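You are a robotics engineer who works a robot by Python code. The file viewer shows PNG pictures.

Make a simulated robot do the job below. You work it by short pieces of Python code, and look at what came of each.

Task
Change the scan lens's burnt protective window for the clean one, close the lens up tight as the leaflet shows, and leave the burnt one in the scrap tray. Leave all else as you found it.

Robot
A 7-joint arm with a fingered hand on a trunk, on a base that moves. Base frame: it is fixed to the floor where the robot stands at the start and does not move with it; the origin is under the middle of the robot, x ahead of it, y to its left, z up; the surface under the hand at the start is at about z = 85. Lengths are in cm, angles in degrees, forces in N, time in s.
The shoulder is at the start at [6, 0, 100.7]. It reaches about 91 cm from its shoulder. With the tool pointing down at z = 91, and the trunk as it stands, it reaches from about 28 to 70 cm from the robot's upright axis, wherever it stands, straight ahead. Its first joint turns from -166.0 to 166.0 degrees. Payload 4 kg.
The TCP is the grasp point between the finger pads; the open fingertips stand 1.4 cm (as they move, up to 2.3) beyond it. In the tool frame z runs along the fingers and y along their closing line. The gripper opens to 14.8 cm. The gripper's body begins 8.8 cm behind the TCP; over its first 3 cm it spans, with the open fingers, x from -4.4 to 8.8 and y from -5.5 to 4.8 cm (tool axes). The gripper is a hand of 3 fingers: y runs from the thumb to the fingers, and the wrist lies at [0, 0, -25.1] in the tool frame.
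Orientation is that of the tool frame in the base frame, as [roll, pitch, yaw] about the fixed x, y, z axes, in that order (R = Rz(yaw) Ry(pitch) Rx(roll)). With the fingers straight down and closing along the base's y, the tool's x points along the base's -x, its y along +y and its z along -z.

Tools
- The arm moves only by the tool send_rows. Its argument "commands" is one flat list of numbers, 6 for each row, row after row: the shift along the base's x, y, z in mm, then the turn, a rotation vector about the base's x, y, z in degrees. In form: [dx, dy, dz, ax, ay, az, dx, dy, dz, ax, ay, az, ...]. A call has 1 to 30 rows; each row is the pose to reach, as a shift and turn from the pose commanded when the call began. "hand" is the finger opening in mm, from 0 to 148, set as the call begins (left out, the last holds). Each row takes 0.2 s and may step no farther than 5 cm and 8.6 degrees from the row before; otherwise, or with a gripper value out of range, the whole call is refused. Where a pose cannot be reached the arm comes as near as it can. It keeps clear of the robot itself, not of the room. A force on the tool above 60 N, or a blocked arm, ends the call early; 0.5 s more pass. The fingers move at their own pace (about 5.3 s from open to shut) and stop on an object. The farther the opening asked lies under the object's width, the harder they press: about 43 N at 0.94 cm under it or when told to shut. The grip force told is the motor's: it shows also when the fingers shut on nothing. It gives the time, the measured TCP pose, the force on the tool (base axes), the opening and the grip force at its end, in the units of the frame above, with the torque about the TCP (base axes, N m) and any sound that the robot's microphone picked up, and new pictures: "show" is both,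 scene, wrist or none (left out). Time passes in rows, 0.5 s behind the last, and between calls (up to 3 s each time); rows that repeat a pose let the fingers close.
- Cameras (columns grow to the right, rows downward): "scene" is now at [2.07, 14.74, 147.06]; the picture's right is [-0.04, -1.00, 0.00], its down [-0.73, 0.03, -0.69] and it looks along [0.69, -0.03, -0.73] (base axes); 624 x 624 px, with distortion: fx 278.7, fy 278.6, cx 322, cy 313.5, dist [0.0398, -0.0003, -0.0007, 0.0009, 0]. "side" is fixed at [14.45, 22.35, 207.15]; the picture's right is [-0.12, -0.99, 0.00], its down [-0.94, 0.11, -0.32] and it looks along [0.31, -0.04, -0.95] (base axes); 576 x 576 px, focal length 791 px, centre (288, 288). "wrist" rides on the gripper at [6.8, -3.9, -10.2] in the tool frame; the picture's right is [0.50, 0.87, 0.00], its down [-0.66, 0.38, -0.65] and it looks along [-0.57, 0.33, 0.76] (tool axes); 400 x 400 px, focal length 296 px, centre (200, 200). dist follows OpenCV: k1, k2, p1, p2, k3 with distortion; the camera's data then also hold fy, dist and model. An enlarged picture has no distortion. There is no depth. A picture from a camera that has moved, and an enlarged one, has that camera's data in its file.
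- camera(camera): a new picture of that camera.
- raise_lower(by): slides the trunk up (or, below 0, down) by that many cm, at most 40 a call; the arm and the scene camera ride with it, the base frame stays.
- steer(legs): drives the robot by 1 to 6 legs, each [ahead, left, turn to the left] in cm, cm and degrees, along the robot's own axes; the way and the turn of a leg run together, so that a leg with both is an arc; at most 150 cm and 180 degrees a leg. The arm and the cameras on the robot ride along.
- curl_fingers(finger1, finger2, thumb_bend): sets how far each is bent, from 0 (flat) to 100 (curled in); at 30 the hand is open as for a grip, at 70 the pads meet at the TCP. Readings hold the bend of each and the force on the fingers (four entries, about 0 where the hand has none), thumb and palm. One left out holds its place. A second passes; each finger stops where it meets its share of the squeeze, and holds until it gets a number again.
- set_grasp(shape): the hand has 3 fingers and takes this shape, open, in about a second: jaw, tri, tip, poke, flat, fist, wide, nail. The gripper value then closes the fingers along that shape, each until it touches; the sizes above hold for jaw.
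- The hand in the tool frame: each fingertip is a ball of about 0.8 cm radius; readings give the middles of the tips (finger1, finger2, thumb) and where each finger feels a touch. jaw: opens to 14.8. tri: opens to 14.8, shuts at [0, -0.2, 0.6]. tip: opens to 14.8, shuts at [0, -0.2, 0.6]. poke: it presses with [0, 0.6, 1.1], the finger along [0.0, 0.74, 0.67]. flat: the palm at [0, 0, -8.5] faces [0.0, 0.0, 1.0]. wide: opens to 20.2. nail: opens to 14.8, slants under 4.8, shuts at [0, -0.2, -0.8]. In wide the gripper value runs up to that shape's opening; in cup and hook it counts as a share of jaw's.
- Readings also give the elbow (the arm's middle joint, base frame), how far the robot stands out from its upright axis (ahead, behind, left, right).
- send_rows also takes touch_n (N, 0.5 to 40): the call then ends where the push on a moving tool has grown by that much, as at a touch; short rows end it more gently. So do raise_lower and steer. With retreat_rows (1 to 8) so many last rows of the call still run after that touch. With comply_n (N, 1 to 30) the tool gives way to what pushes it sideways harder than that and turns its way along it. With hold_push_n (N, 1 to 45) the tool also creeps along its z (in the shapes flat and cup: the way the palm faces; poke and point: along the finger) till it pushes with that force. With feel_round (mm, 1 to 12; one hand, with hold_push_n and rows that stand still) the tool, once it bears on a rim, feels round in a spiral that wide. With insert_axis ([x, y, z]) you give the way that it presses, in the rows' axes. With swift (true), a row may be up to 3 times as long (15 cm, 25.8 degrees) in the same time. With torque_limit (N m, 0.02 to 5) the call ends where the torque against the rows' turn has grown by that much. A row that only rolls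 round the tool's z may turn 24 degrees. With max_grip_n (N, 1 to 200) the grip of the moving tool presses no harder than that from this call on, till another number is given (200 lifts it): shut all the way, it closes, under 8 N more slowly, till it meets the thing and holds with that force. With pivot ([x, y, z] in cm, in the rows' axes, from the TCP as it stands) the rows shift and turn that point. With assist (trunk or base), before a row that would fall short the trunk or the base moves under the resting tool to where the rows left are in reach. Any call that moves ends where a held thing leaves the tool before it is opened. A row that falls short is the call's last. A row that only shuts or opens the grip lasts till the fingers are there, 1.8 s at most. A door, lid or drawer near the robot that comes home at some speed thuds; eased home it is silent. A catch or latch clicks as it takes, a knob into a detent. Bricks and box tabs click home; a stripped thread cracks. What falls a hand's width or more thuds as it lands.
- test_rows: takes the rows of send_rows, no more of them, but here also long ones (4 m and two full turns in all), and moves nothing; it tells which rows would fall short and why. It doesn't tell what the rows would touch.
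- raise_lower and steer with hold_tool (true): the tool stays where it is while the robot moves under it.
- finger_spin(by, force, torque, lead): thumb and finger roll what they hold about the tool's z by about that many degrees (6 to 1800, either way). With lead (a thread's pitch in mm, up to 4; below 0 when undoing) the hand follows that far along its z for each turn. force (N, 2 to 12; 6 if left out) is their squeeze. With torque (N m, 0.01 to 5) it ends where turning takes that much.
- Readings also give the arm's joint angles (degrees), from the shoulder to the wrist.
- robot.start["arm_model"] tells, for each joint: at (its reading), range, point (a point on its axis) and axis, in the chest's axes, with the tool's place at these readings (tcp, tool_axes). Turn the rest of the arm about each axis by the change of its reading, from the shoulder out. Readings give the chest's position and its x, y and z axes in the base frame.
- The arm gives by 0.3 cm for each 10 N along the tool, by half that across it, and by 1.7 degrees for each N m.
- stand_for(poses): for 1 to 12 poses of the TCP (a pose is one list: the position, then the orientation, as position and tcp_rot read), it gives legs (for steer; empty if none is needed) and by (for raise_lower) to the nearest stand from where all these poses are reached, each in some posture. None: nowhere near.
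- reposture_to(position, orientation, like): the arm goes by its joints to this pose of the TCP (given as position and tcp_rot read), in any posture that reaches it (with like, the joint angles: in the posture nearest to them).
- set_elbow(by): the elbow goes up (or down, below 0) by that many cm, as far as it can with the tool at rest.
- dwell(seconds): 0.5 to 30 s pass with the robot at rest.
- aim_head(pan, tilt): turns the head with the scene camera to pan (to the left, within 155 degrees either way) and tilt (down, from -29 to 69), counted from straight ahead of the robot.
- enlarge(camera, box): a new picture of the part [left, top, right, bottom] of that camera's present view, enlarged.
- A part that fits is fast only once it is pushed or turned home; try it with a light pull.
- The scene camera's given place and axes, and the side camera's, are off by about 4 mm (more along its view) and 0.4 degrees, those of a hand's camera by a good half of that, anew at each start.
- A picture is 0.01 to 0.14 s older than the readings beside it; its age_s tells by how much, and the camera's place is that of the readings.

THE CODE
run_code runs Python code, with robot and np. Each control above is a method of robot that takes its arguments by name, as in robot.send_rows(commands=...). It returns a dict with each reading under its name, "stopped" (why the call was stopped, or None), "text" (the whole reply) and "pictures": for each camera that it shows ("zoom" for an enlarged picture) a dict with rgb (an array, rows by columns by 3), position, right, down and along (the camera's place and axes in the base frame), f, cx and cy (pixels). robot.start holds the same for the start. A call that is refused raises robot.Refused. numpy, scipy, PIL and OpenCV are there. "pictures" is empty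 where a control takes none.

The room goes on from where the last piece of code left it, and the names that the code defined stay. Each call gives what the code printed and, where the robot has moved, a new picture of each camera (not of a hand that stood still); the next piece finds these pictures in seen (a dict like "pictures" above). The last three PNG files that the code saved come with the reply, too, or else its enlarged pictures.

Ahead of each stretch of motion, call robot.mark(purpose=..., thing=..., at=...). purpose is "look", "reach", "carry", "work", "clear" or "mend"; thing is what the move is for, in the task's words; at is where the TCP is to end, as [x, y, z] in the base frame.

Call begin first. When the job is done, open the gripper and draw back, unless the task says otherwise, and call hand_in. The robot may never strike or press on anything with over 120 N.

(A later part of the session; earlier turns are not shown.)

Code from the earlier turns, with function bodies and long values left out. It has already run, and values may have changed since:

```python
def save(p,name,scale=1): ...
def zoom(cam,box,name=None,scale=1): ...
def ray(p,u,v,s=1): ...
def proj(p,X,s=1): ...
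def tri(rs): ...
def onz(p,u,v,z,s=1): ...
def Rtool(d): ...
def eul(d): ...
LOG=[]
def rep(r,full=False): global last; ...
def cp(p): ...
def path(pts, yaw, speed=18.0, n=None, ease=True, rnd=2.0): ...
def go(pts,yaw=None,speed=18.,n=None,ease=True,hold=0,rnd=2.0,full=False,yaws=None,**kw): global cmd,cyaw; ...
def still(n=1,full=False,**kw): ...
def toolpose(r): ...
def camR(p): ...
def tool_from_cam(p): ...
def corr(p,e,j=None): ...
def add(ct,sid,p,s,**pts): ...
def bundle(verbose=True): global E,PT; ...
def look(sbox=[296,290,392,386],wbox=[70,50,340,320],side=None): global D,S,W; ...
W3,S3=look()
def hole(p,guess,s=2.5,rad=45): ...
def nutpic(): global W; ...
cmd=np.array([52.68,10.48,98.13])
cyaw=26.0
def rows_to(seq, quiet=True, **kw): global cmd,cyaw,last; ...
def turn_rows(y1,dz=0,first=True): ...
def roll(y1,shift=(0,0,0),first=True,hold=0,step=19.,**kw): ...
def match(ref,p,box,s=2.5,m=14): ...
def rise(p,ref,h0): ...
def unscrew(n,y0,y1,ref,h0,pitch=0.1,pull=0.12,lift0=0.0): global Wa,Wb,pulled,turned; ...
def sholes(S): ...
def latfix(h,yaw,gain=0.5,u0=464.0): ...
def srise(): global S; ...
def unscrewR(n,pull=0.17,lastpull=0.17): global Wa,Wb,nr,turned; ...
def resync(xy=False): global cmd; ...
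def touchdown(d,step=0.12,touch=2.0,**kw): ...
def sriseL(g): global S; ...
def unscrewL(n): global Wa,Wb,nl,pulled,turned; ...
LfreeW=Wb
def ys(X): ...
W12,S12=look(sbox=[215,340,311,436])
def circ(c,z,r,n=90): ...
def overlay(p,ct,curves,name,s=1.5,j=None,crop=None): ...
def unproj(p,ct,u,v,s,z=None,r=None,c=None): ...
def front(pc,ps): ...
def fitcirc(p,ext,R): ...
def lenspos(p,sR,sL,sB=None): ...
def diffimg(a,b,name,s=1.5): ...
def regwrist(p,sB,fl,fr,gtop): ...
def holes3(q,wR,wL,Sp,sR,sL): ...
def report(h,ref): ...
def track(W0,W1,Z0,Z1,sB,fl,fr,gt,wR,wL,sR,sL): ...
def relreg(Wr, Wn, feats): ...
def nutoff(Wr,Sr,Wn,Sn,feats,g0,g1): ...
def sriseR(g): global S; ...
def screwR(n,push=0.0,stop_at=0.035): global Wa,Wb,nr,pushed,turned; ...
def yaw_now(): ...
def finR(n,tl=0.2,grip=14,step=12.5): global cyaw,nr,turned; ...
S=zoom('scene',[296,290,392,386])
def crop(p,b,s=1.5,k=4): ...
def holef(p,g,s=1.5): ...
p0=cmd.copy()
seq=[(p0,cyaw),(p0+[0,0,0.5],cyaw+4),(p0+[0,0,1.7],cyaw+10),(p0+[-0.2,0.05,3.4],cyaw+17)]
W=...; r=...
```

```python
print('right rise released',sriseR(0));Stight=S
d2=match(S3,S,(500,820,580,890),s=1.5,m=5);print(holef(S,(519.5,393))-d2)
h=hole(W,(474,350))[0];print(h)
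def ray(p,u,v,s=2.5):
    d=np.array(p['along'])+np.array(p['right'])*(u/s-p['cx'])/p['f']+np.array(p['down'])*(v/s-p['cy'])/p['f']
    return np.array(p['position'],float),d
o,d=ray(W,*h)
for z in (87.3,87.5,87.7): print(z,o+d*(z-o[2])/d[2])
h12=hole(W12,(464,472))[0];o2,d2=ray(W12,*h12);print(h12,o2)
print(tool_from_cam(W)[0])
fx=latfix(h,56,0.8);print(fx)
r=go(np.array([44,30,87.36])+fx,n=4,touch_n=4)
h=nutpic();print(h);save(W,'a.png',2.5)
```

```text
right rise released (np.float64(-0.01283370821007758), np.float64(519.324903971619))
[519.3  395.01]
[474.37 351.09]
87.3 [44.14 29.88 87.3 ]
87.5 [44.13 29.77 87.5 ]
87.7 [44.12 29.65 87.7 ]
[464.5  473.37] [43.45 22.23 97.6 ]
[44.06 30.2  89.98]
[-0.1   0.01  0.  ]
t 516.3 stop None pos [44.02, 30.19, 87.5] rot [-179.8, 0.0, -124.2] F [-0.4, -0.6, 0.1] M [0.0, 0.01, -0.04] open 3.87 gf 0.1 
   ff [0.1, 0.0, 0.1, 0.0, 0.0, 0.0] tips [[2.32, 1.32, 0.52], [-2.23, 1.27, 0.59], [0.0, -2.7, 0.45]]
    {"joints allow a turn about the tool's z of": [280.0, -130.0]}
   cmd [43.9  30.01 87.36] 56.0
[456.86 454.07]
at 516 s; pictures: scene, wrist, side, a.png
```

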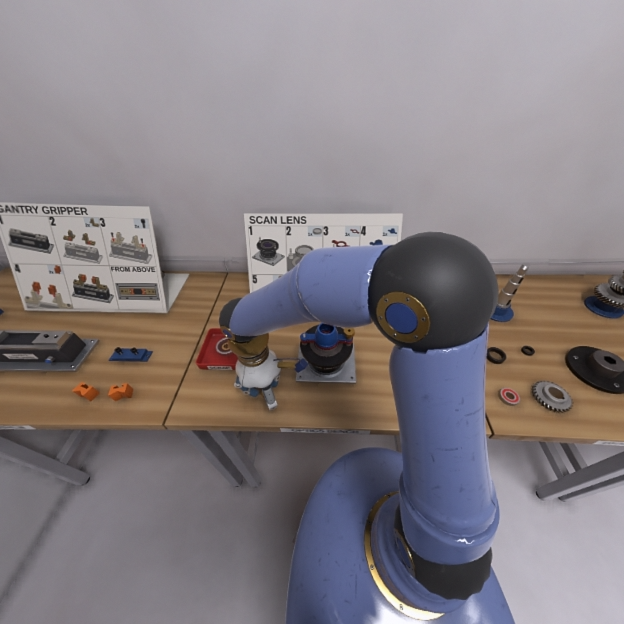

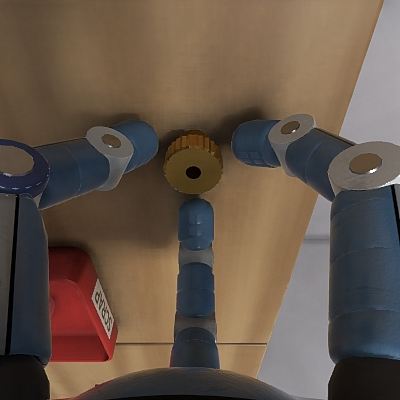

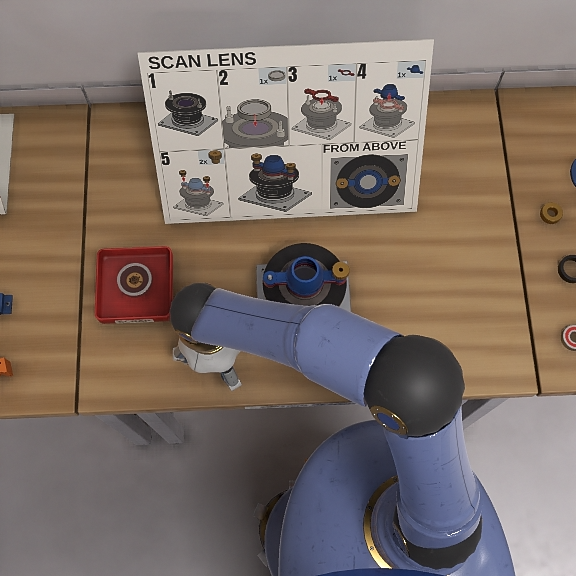

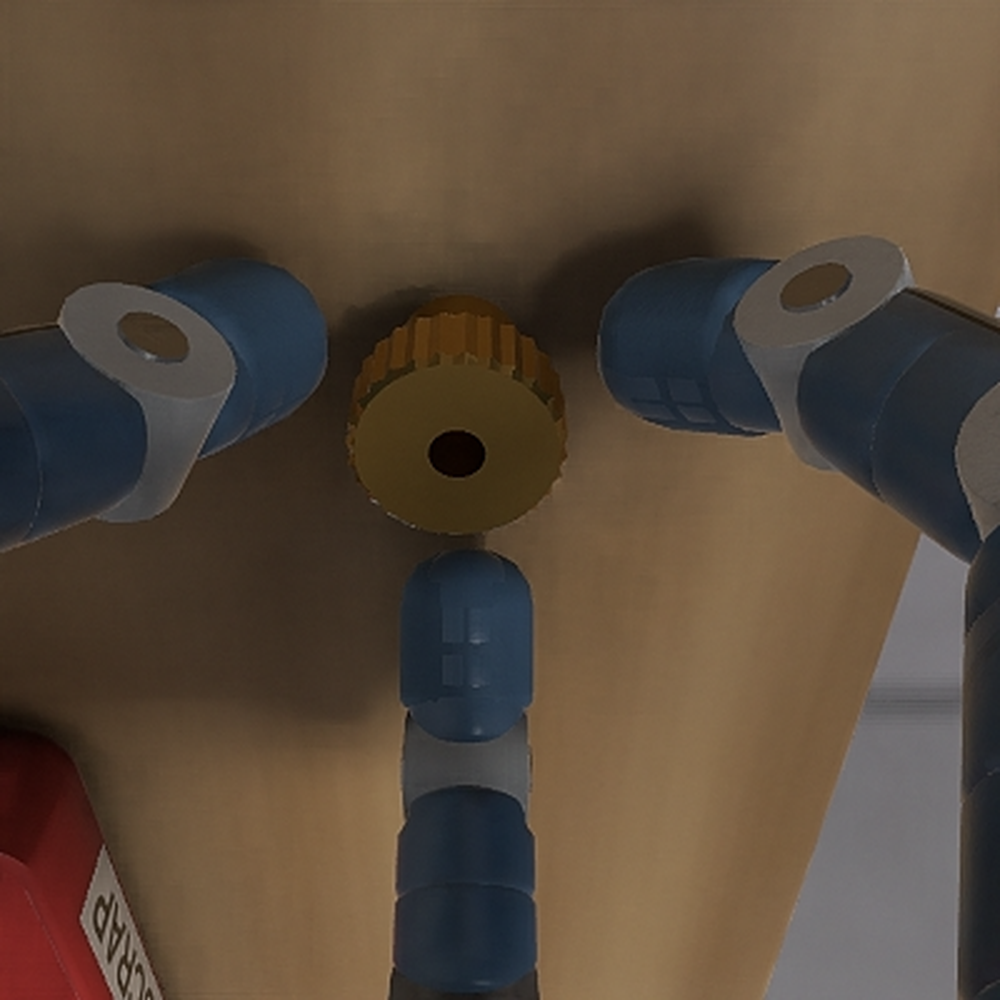

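```python
for l in LOG:
    if abs(l['position'][0]-44)<0.6 and abs(l['position'][1]-30)<0.6: print(l['time_s'],l['position'],l['tcp_rot'],l['contact_force'],l['opening'],l['touch'] if 'touch' in l else '')
print(tool_from_cam(W)[0])
o,d=ray(W,*h)
for z in (87.3,87.5,87.7): print(z,o+d*(z-o[2])/d[2])
zoom('scene',[225,345,305,425],'a.png',1.5);zoom('side',[165,310,265,410],'b.png',1.5);save(W12,'c.png',2.5)
```

```text
268.6 [43.87, 30.11, 87.83] [-179.9, -0.2, -123.7] [0.2, 0.2, -0.2] 2.2 [[1.17, 0.58, 0.56], [-1.01, 0.69, 0.66], [-0.11, -1.35, 0.55]]
270.7 [43.95, 29.87, 87.28] [-180.0, -0.1, -124.2] [1.0, 0.1, 0.1] 2.17 [[1.17, 0.61, 0.55], [-1.02, 0.73, 0.61], [-0.12, -1.32, 0.5]]
271.9 [43.95, 29.87, 87.25] [-180.0, -0.1, -124.2] [1.5, -0.4, 1.0] 3.52 
515.0 [44.06, 30.13, 89.78] [-179.7, 0.1, -124.1] [-0.5, 1.5, -0.6] 3.87 
516.3 [44.02, 30.19, 87.5] [-179.8, 0.0, -124.2] [-0.4, -0.6, 0.1] 3.87 
[43.88 30.21 87.57]
87.3 [44.14 29.86 87.3 ]
87.5 [44.12 29.71 87.5 ]
87.7 [44.11 29.57 87.7 ]
at 516 s; pictures: a.png, b.png, c.png
```

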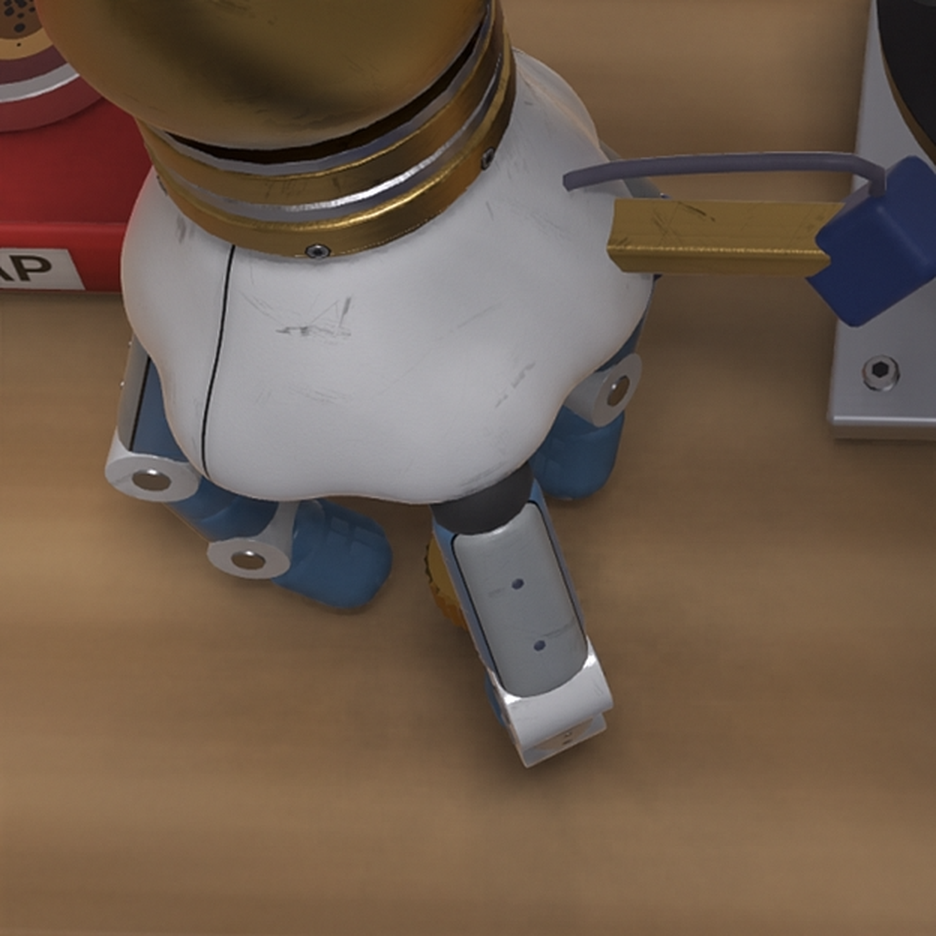

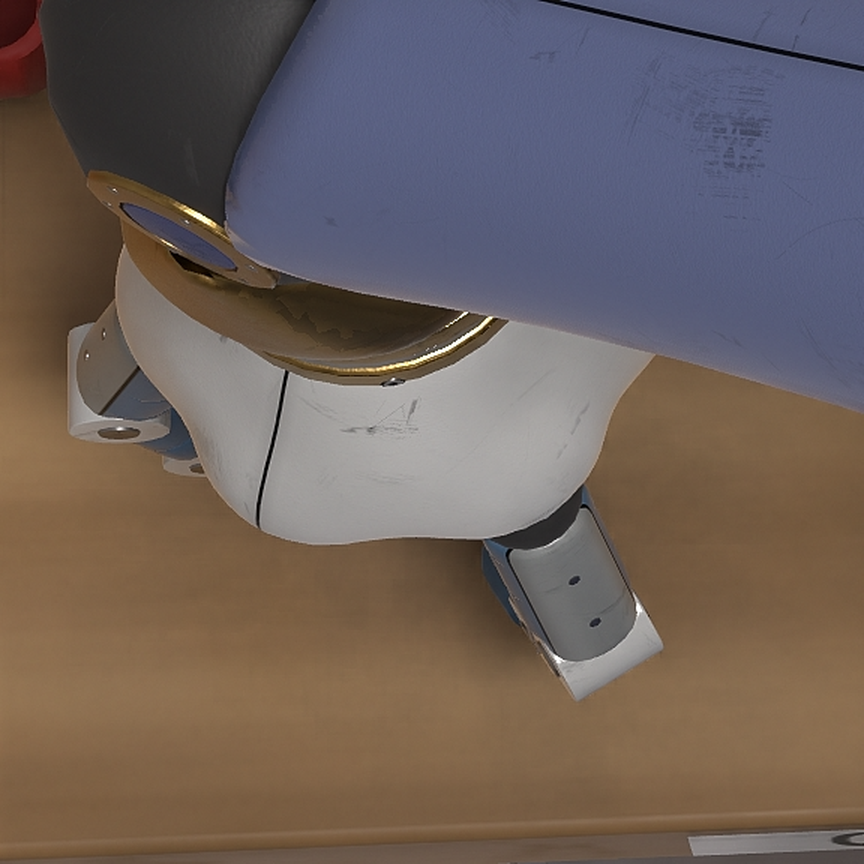

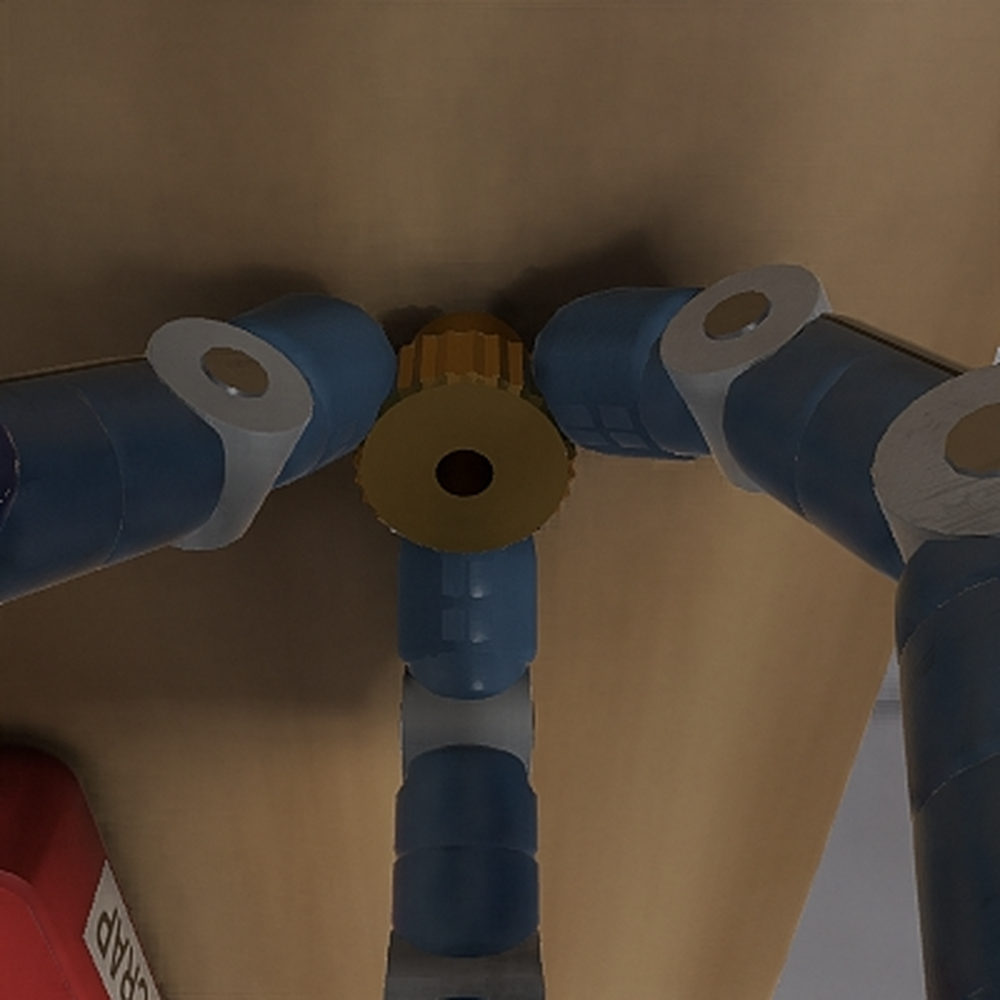

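```python
r=go(cmd+[0.08,-0.17,-0.12],n=1)
h=nutpic();print(h)
if abs(h[0]-464.5)<12 and abs(h[1]-472)<12:
    r=still(3,hand=0,max_grip_n=11);h=nutpic();print(h,r['touch'])
save(W,'a.png',2.5);diffimg(W12,W,'b.png',2.5)
```

```text
t 516.8 stop None pos [43.94, 29.88, 87.54] rot [-179.7, -0.1, -124.1] F [-1.0, -0.8, 0.4] M [0.0, -0.02, 0.0] open 3.87 gf 0.1 
   ff [0.0, 0.0, 0.1, 0.0, 0.1, 0.0] tips [[2.32, 1.32, 0.52], [-2.23, 1.27, 0.59], [0.0, -2.7, 0.45]]
    {"joints allow a turn about the tool's z of": [280.0, -130.0]}
   cmd [43.98 29.84 87.24] 56.0
[466.51 473.66]
t 518.6 stop None pos [43.93, 29.89, 87.53] rot [-179.7, -0.1, -124.1] F [-0.4, 0.0, -0.3] M [-0.04, -0.03, -0.04] open 2.41 gf 7.7 
   ff [6.2, 6.6, 0.0, 0.0, 6.2, 0.0] tips [[1.72, 0.84, 0.48], [-1.55, 0.88, 0.5], [0.07, -1.89, 0.39]]
    {'mean force': [-0.09, 0.26, 0.25], 'touch': [[1.2, 0.64, 0.42], [-1.06, 0.72, 0.51], [0.01, -1.18, 0.48]], "joints allow a turn about the tool's z of": [280.0, -130.0]}
[469.81 471.11] [[1.2, 0.64, 0.42], [-1.06, 0.72, 0.51], [0.01, -1.18, 0.48]]
at 519 s; pictures: scene, wrist, side, a.png, b.png
```

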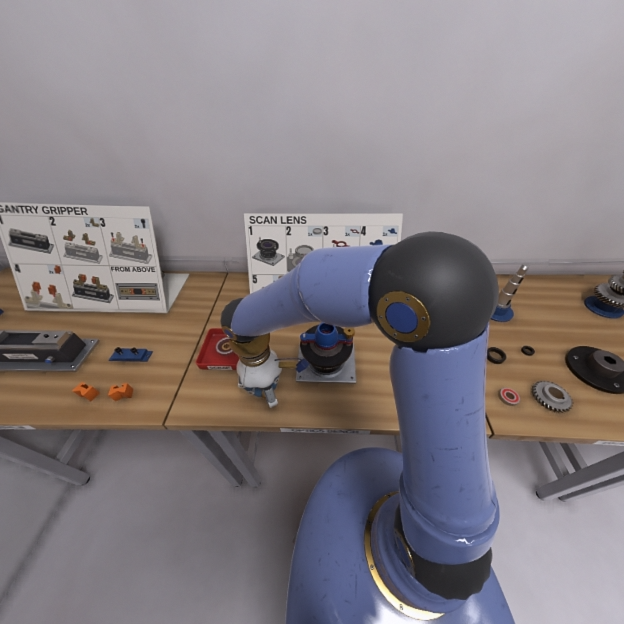

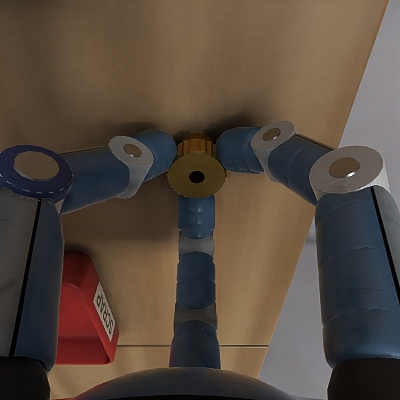

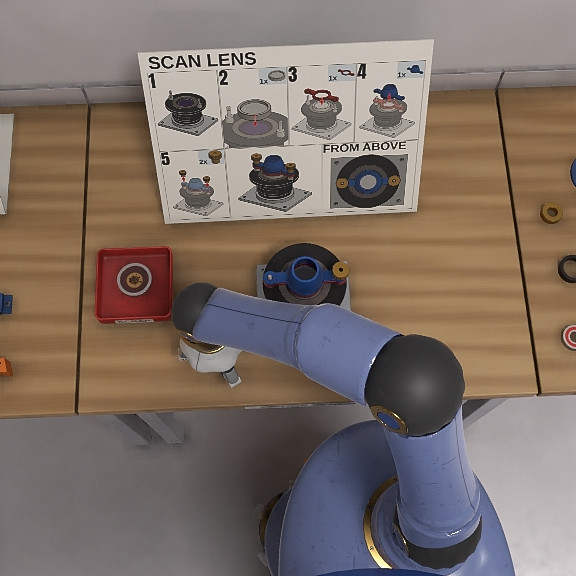

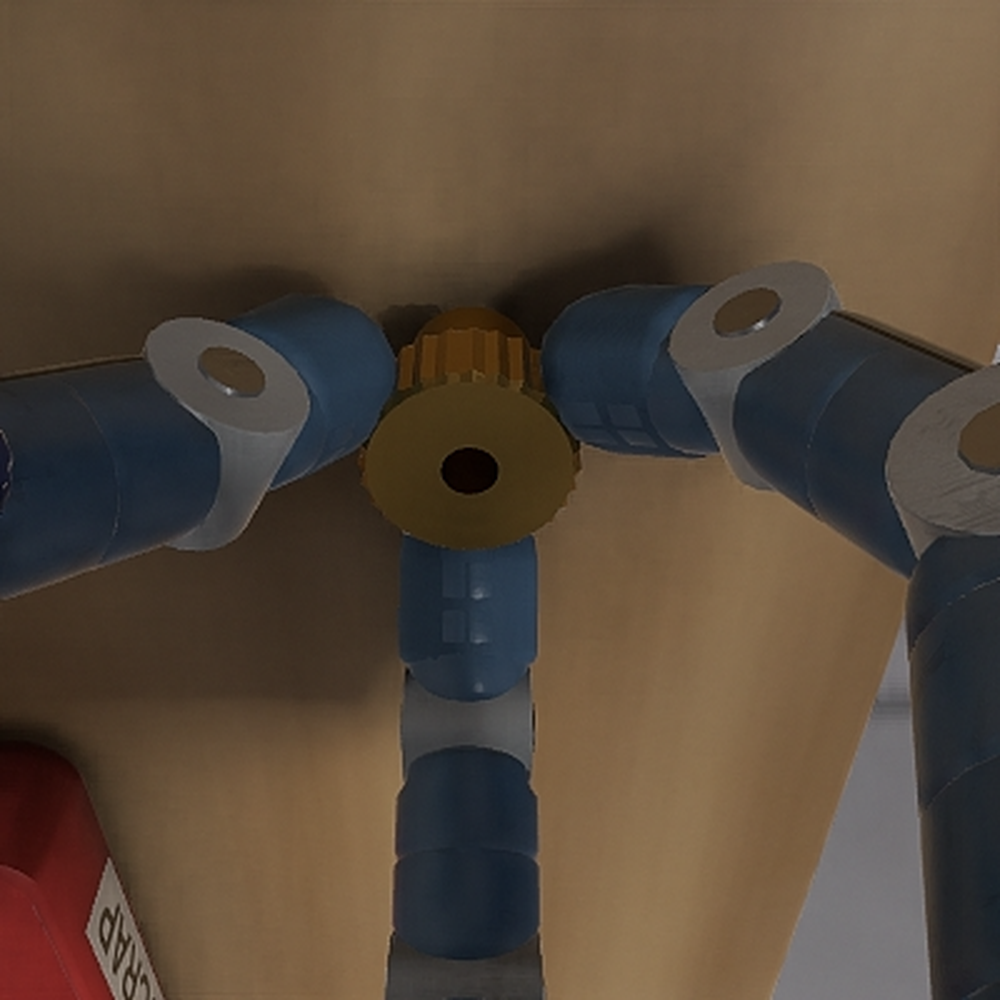

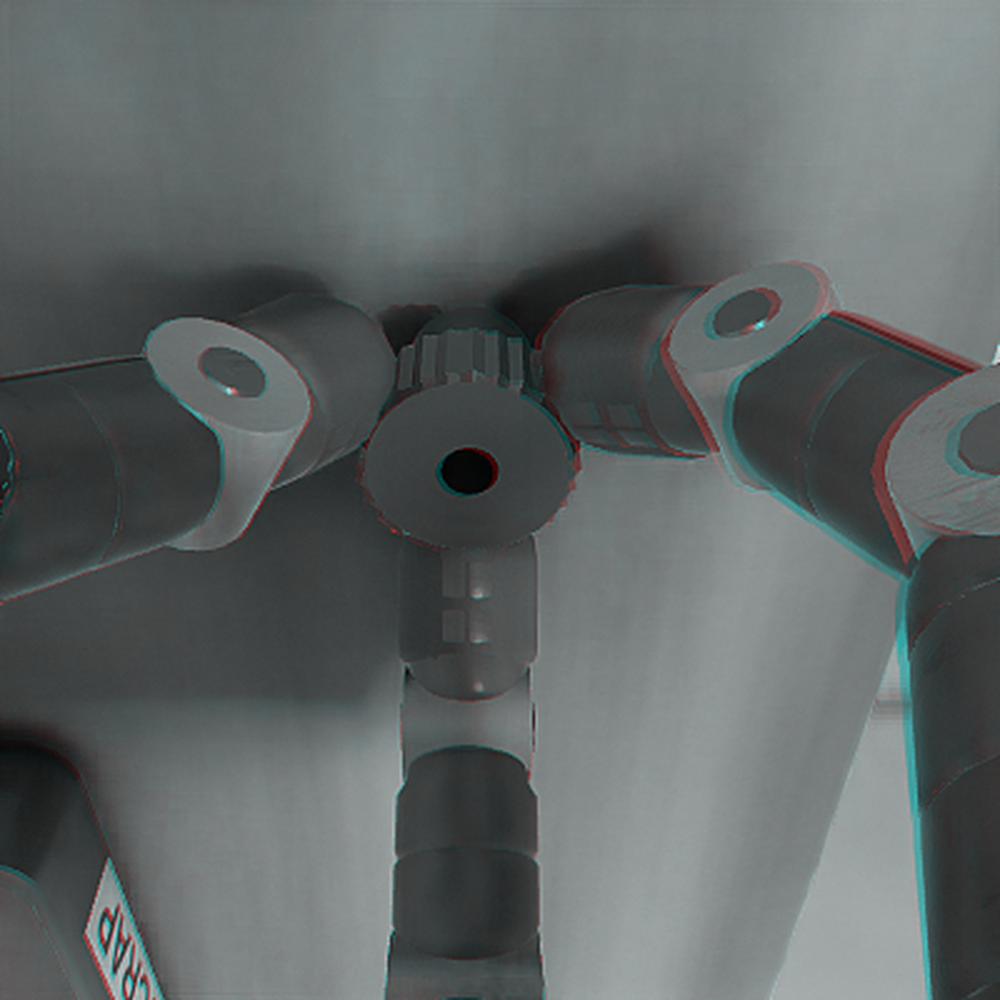

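```python
print([(l['time_s'],l['position'],l['tcp_rot'][2]) for l in LOG if 255<l['time_s']<268])
robot.mark(purpose='carry',thing='left thumb nut',at=[53.26,20.77,98.5])
r=go([[44,29.9,94.5],[49.5,25,101.0],[53.1,21.2,101.0],[53.25,20.76,99.2]],yaw=84,speed=15,rnd=1.5)
h=nutpic();print(h);save(W,'a.png',2.5);S=zoom('scene',[296,290,392,386],'b.png',1.5);save(LfreeW,'c.png',2.5)
```

```text
[(256.6, [53.16, 20.8, 98.72], -95.2), (258.9, [53.18, 20.81, 98.69], -153.1), (261.2, [53.36, 20.8, 98.68], -95.2), (263.9, [53.31, 20.83, 98.65], -153.0), (266.0, [53.32, 20.62, 98.99], -94.7)]
t 521.5 stop None pos [53.28, 20.86, 99.46] rot [-180.0, -0.2, -96.0] F [-0.5, -0.3, 0.6] M [-0.04, -0.03, 0.02] open 2.25 gf 7.3 
   ff [6.7, 6.8, 0.0, 0.0, 7.3, 0.0] tips [[1.72, 0.84, 0.48], [-1.56, 0.9, 0.55], [0.07, -1.89, 0.39]]
    {'touch': [[1.21, 0.68, 0.44], [-1.0, 0.59, 0.59], [0.0, -1.24, 0.47]], "joints allow a turn about the tool's z of": [320.0, -30.0]}
   cmd [53.25 20.76 99.2 ] 84.0
[467.38 470.18]
at 521 s; pictures: scene, wrist, side, a.png, b.png, c.png
```

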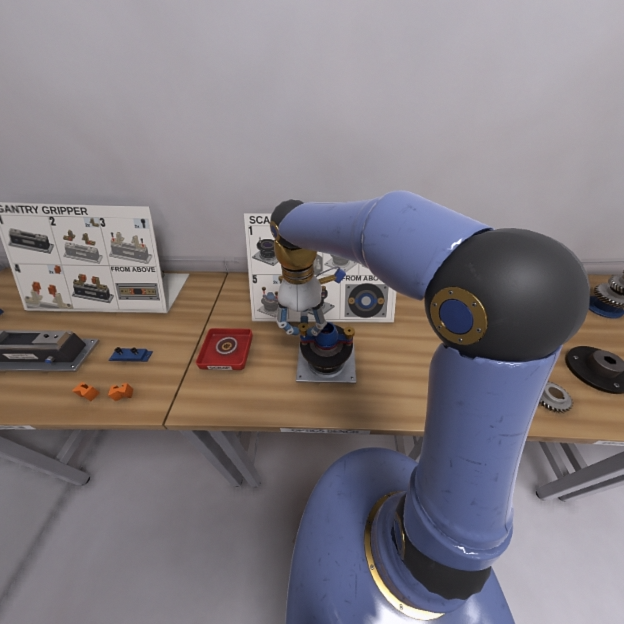

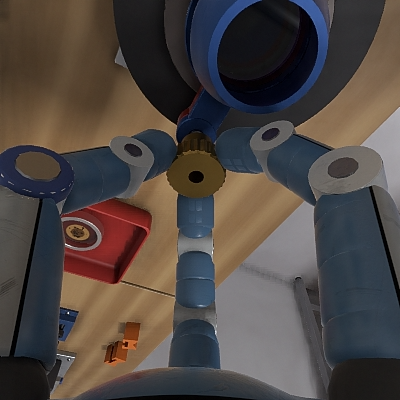

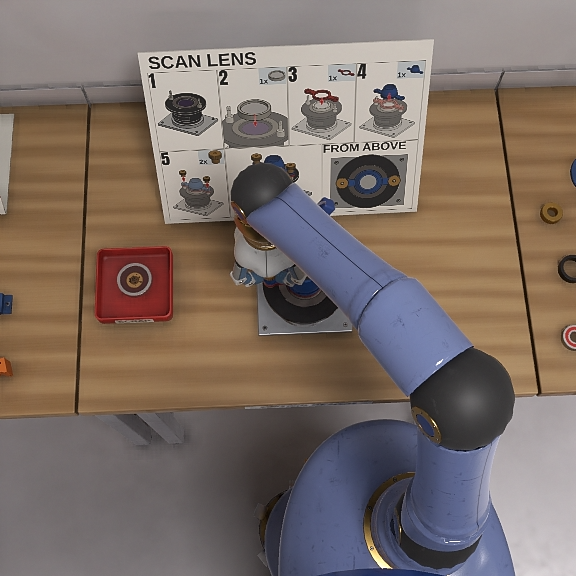

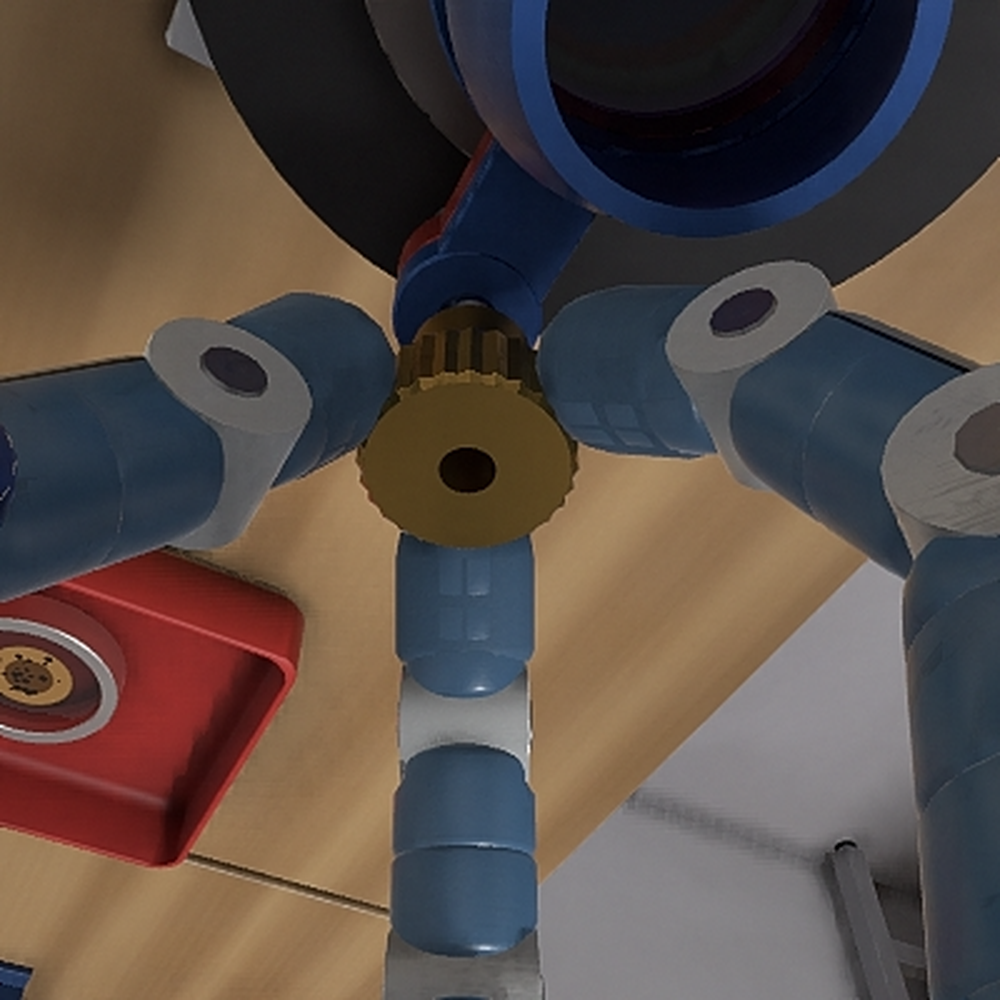

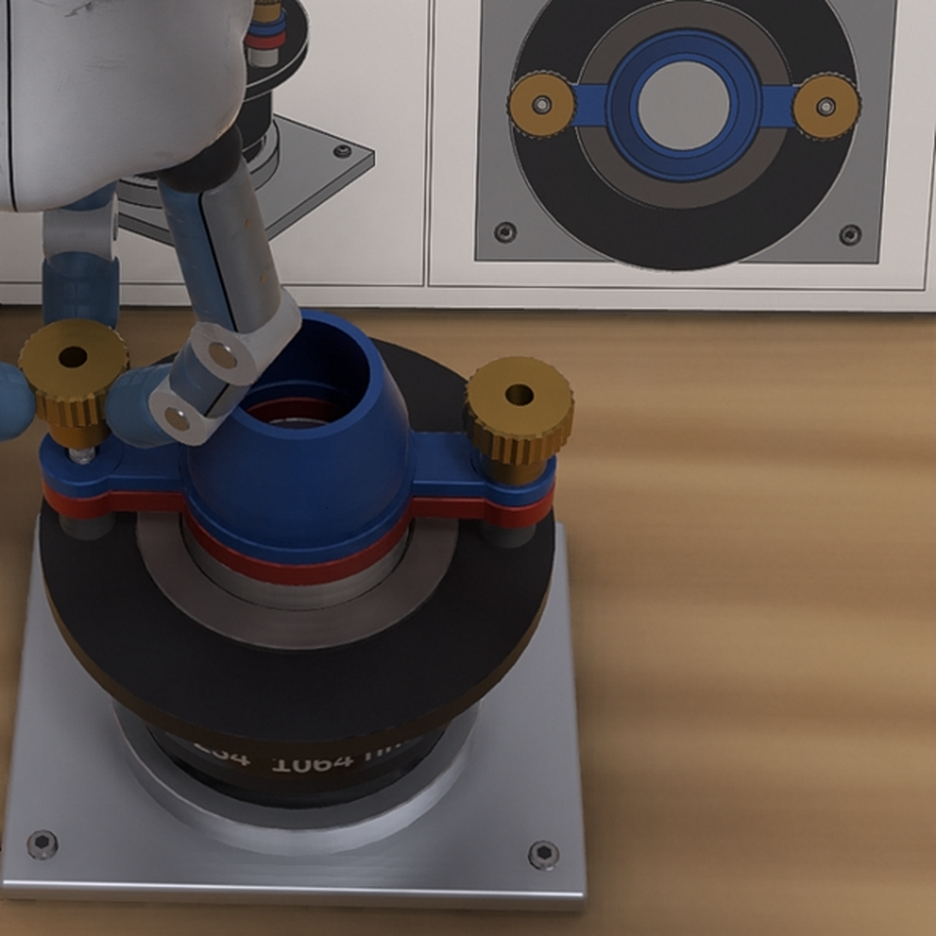

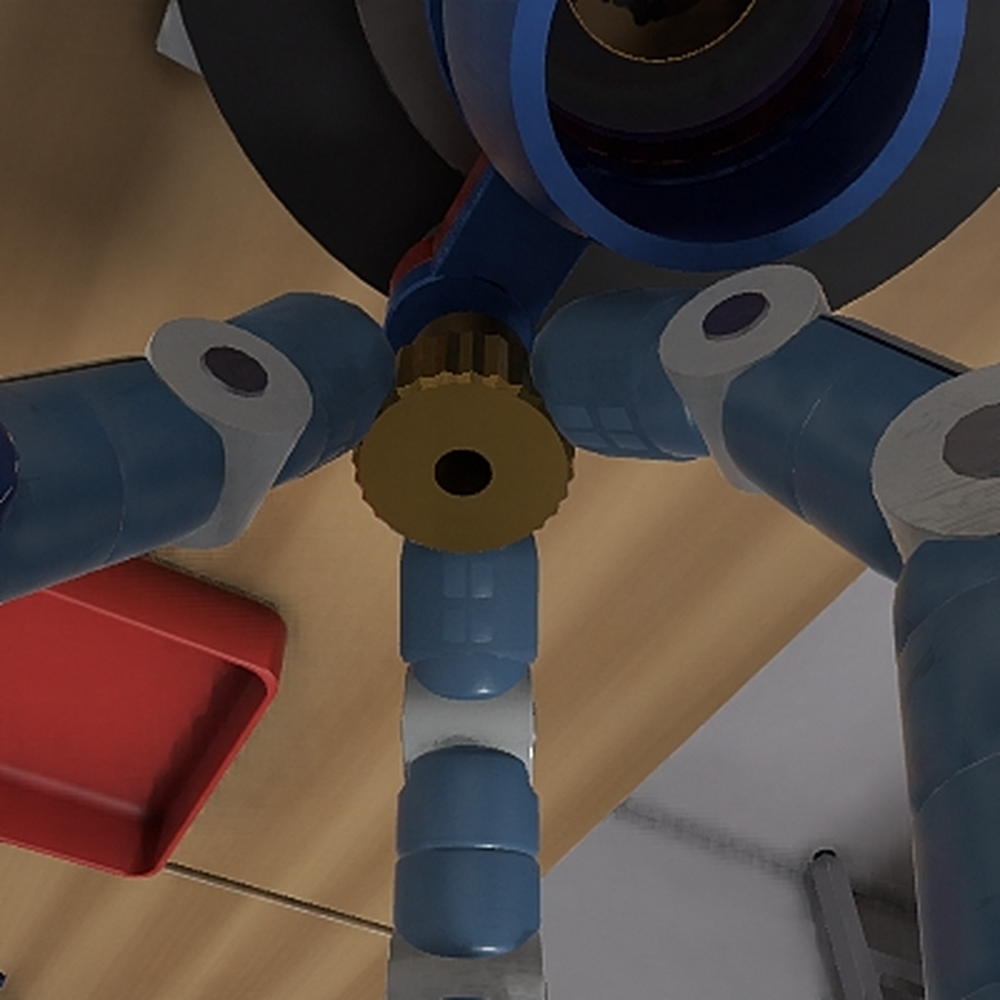

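```python
print(sriseL(1.1))
r=touchdown(0.95,step=0.12,touch=3.5)
nl=sriseL(0.4);print('rise',nl,hole(S,(75,376),1.5,22)[0]);h=nutpic();print(h);save(W,'a.png',2.5);save(S,'b.png',1.5)
print([(l['time_s'],l['position'],l['tcp_rot'][2],l['contact_force'],l['moment'][2],l['opening']) for l in LOG if 355<l['time_s']<385 and l['position'][1]<12 and l['position'][0]>52])
```

```text
1.10708852818935
t 523.5 stop stopped in row 8: the force on the tool changed by as much as was asked; the commanded pose now lies on the row's line, as far along as the tool got pos [53.27, 20.8, 98.67] rot [-180.0, -0.1, -96.0] F [0.7, 1.5, 0.1] M [0.02, 0.03, 0.02] open 2.26 gf 10.0 
   ff [7.0, 8.9, 0.0, 0.0, 8.8, 0.0] tips [[1.63, 0.95, 0.55], [-1.57, 0.8, 0.59], [0.07, -1.89, 0.39]]
    {'touch': [[1.22, 0.55, 0.55], [-0.98, 0.63, 0.59], [-0.01, -1.3, 0.47]], "joints allow a turn about the tool's z of": [320.0, -30.0], 'stopped in row 8': "the force on the tool changed by as much as was asked; the commanded pose now lies on the row's line, as far along as the tool got"}
   cmd [53.25 20.76 98.25] 84.0
!!! STOPPED: cmd must be resynced: stopped in row 8: the force on the tool changed by as much as was asked; the commanded pose now lies on the row's line, as far along as the tool got
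resync [53.28 20.79 98.72] -> [53.25 20.76 98.72]
rise 0.40395931068400914 [ 75.4  376.39]
[464.69 468.48]
[(358.6, [54.84, -3.1, 86.85], -154.0, [0.1, -0.5, -0.9], 0.02, 6.82), (360.1, [55.06, -2.98, 86.82], -154.0, [0.3, -0.1, 0.2], 0.04, 4.92), (361.3, [55.03, -2.99, 88.61], -154.0, [-0.1, 0.1, 0.1], 0.01, 4.89), (377.7, [52.61, 10.47, 99.04], 176.3, [-0.6, -0.2, 0.1], -0.01, 1.96), (380.1, [52.64, 10.53, 98.53], 176.3, [-2.5, 1.7, 0.6], 0.02, 1.98), (381.1, [52.68, 10.53, 98.53], 149.2, [-2.3, -0.2, -0.7], -0.01, 1.98), (383.2, [52.52, 10.38, 98.7], -154.3, [0.2, 1.7, -0.3], 0.01, 3.26)]
at 524 s; pictures: scene, wrist, side, a.png, b.png
```

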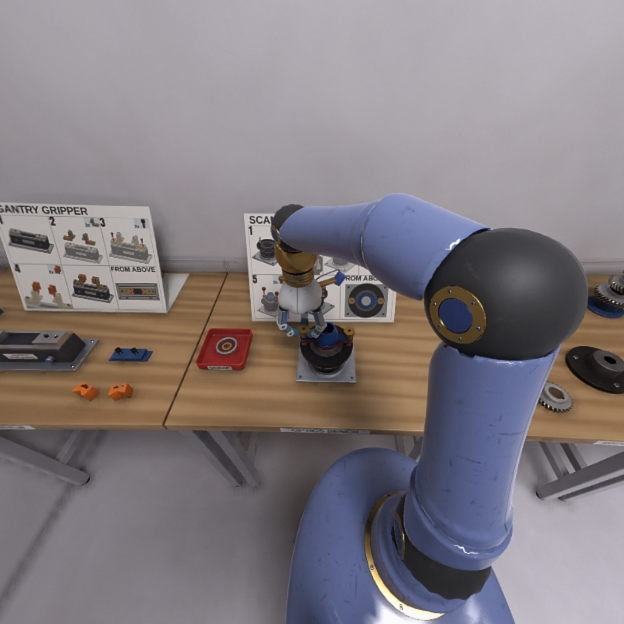

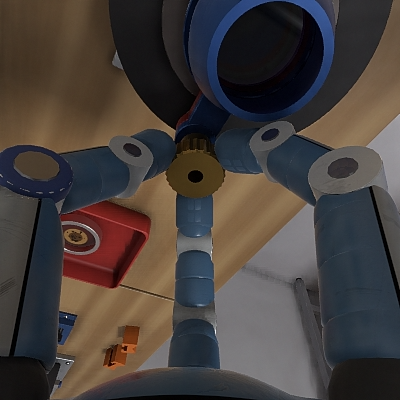

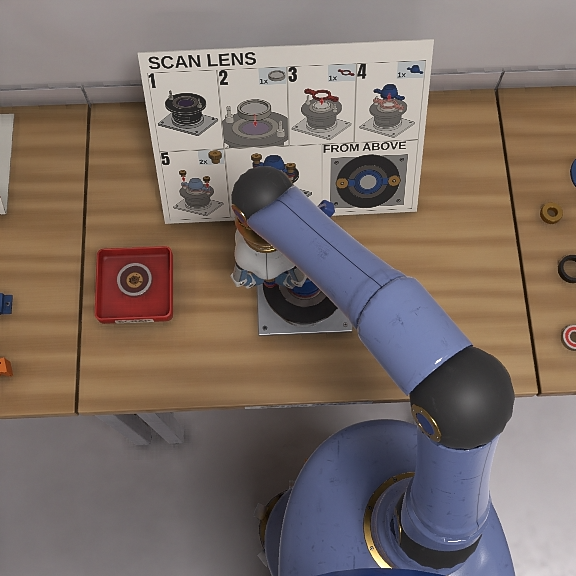

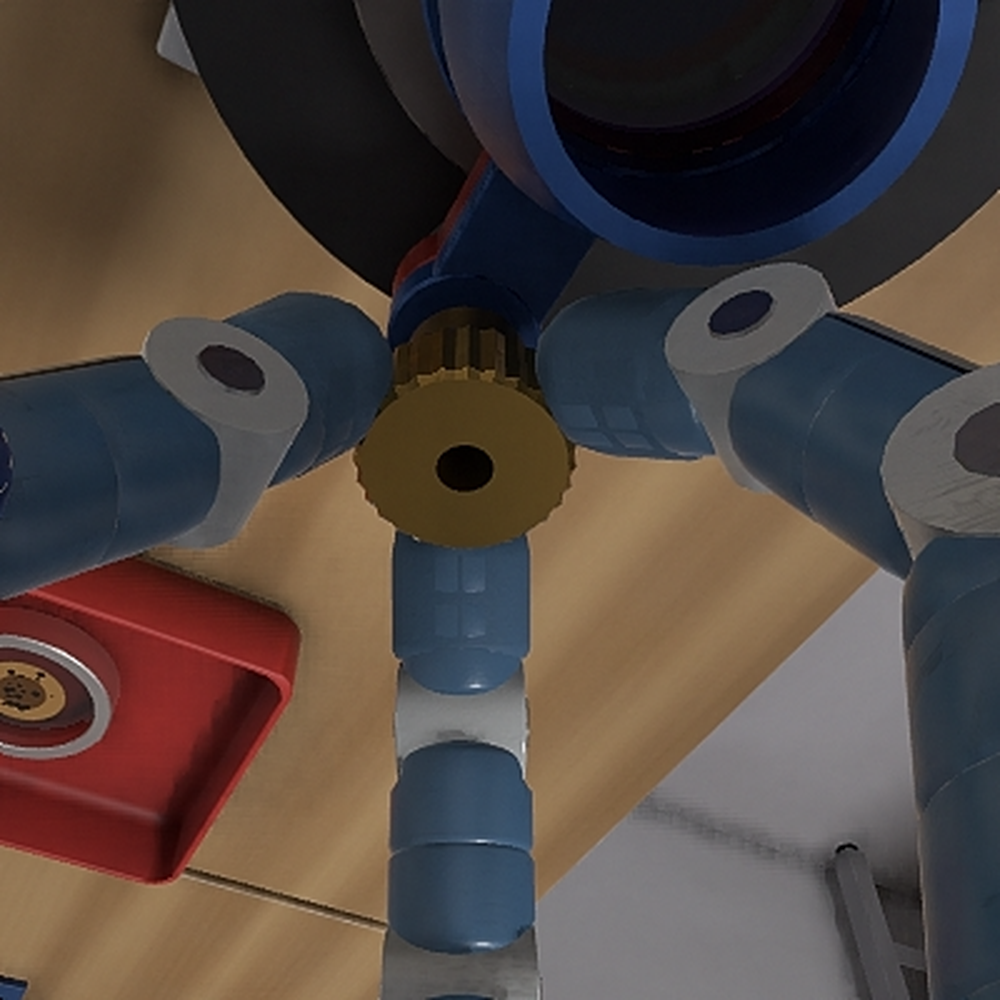

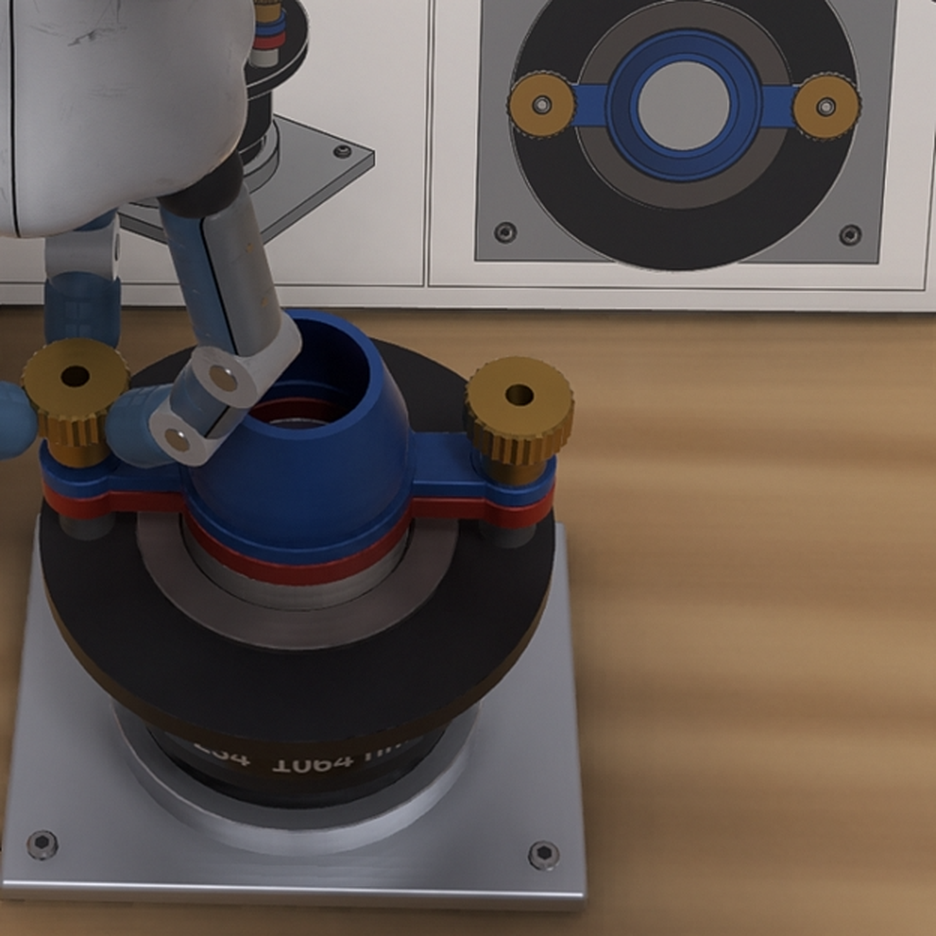

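```python
robot.mark(purpose='work',thing='left thumb nut',at=[53.26,20.78,98.3])
r=roll(28,shift=[0,0,-0.1-0.015],first=False,max_grip_n=12);turnedL=56;pushed=0.1
def screwL(n,push=0.0,until=1330):
    global turnedL,nl,pushed
    h=nutpic()
    for i in range(n):
        half=24.5+9*max(nl,0);y1=56+half;y0=56-half
        r=roll(y1,shift=latfix(h,cyaw,0.35)+[0,0,pushed],hand=33);pushed=0
        h=nutpic();nl=sriseL(nl);print('      open hole',h,'turned',round(turnedL),'rise',round(nl,3))
        if r['stopped'] or max(r['finger forces'])>3: print('check open');break
        st=cyaw-y0;pushed=push
        r=roll(y0,shift=latfix(h,cyaw,0.25)+[0,0,-push-0.1*st/360],hand=0,max_grip_n=12);turnedL+=st
        h=nutpic();print('      hole',h,'z',round(cmd[2],3))
        if r['stopped'] or 'sound' in r['text'] or abs(r['moment'][2])>0.11 or turnedL>until: print('check');break
    save(W,'a.png',2.5);save(S,'b.png',1.5)
screwL(4,push=0.1)
```

```text
t524.6 pos[53.33, 20.82, 98.63] yaw-152.1 F[1.2, -0.4, 1.2] M[0.0, -0.05, 0.05] op2.35 ff[9.4, 10.9, 11.1]  
t526.6 pos[53.27, 20.79, 98.69] yaw-95.8 F[0.0, -1.0, 0.1] M[-0.01, -0.02, 0.0] op3.32 ff[0.0, 0.1, 0.1]  
      open hole [467.58 465.19] turned 56 rise 0.387
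t528.7 pos[53.4, 20.84, 98.69] yaw-152.3 F[1.3, 0.9, 2.0] M[-0.02, 0.0, 0.01] op2.23 ff[11.7, 10.9, 11.3]  
      hole [463.96 471.74] z 98.587
t530.8 pos[53.11, 20.77, 98.62] yaw-96.1 F[-0.4, -0.1, 0.1] M[0.01, 0.0, 0.01] op3.33 ff[0.1, 0.1, 0.1]  
      open hole [462.5  476.25] turned 112 rise 0.368
t532.8 pos[53.19, 20.74, 98.46] yaw-152.2 F[0.3, 0.0, 0.5] M[0.02, 0.0, 0.02] op2.26 ff[9.6, 10.3, 10.2]  
      hole [460.43 477.23] z 98.572
t534.9 pos[53.16, 20.63, 98.63] yaw-96.2 F[-0.7, 0.5, 1.2] M[-0.04, -0.01, 0.0] op3.4 ff[0.0, 0.0, 0.1]  
      open hole [462.42 475.27] turned 168 rise 0.351
t536.8 pos[53.23, 20.72, 98.51] yaw-151.9 F[2.0, 0.0, 0.5] M[0.06, -0.01, 0.03] op2.26 ff[9.2, 11.6, 10.6]  
      hole [461.31 475.05] z 98.556
t538.9 pos[53.1, 20.74, 98.64] yaw-96.2 F[-0.4, -0.3, 0.1] M[0.0, -0.02, -0.03] op3.33 ff[0.0, 0.1, 0.0]  
      open hole [452.67 468.45] turned 224 rise 0.338
t541.0 pos[53.2, 20.76, 98.53] yaw-151.6 F[-0.2, 0.7, -0.3] M[0.0, -0.03, 0.05] op2.36 ff[10.7, 10.2, 10.5]  
      hole [458.17 474.16] z 98.541
at 541 s; pictures: scene, wrist, side, a.png, b.png
```

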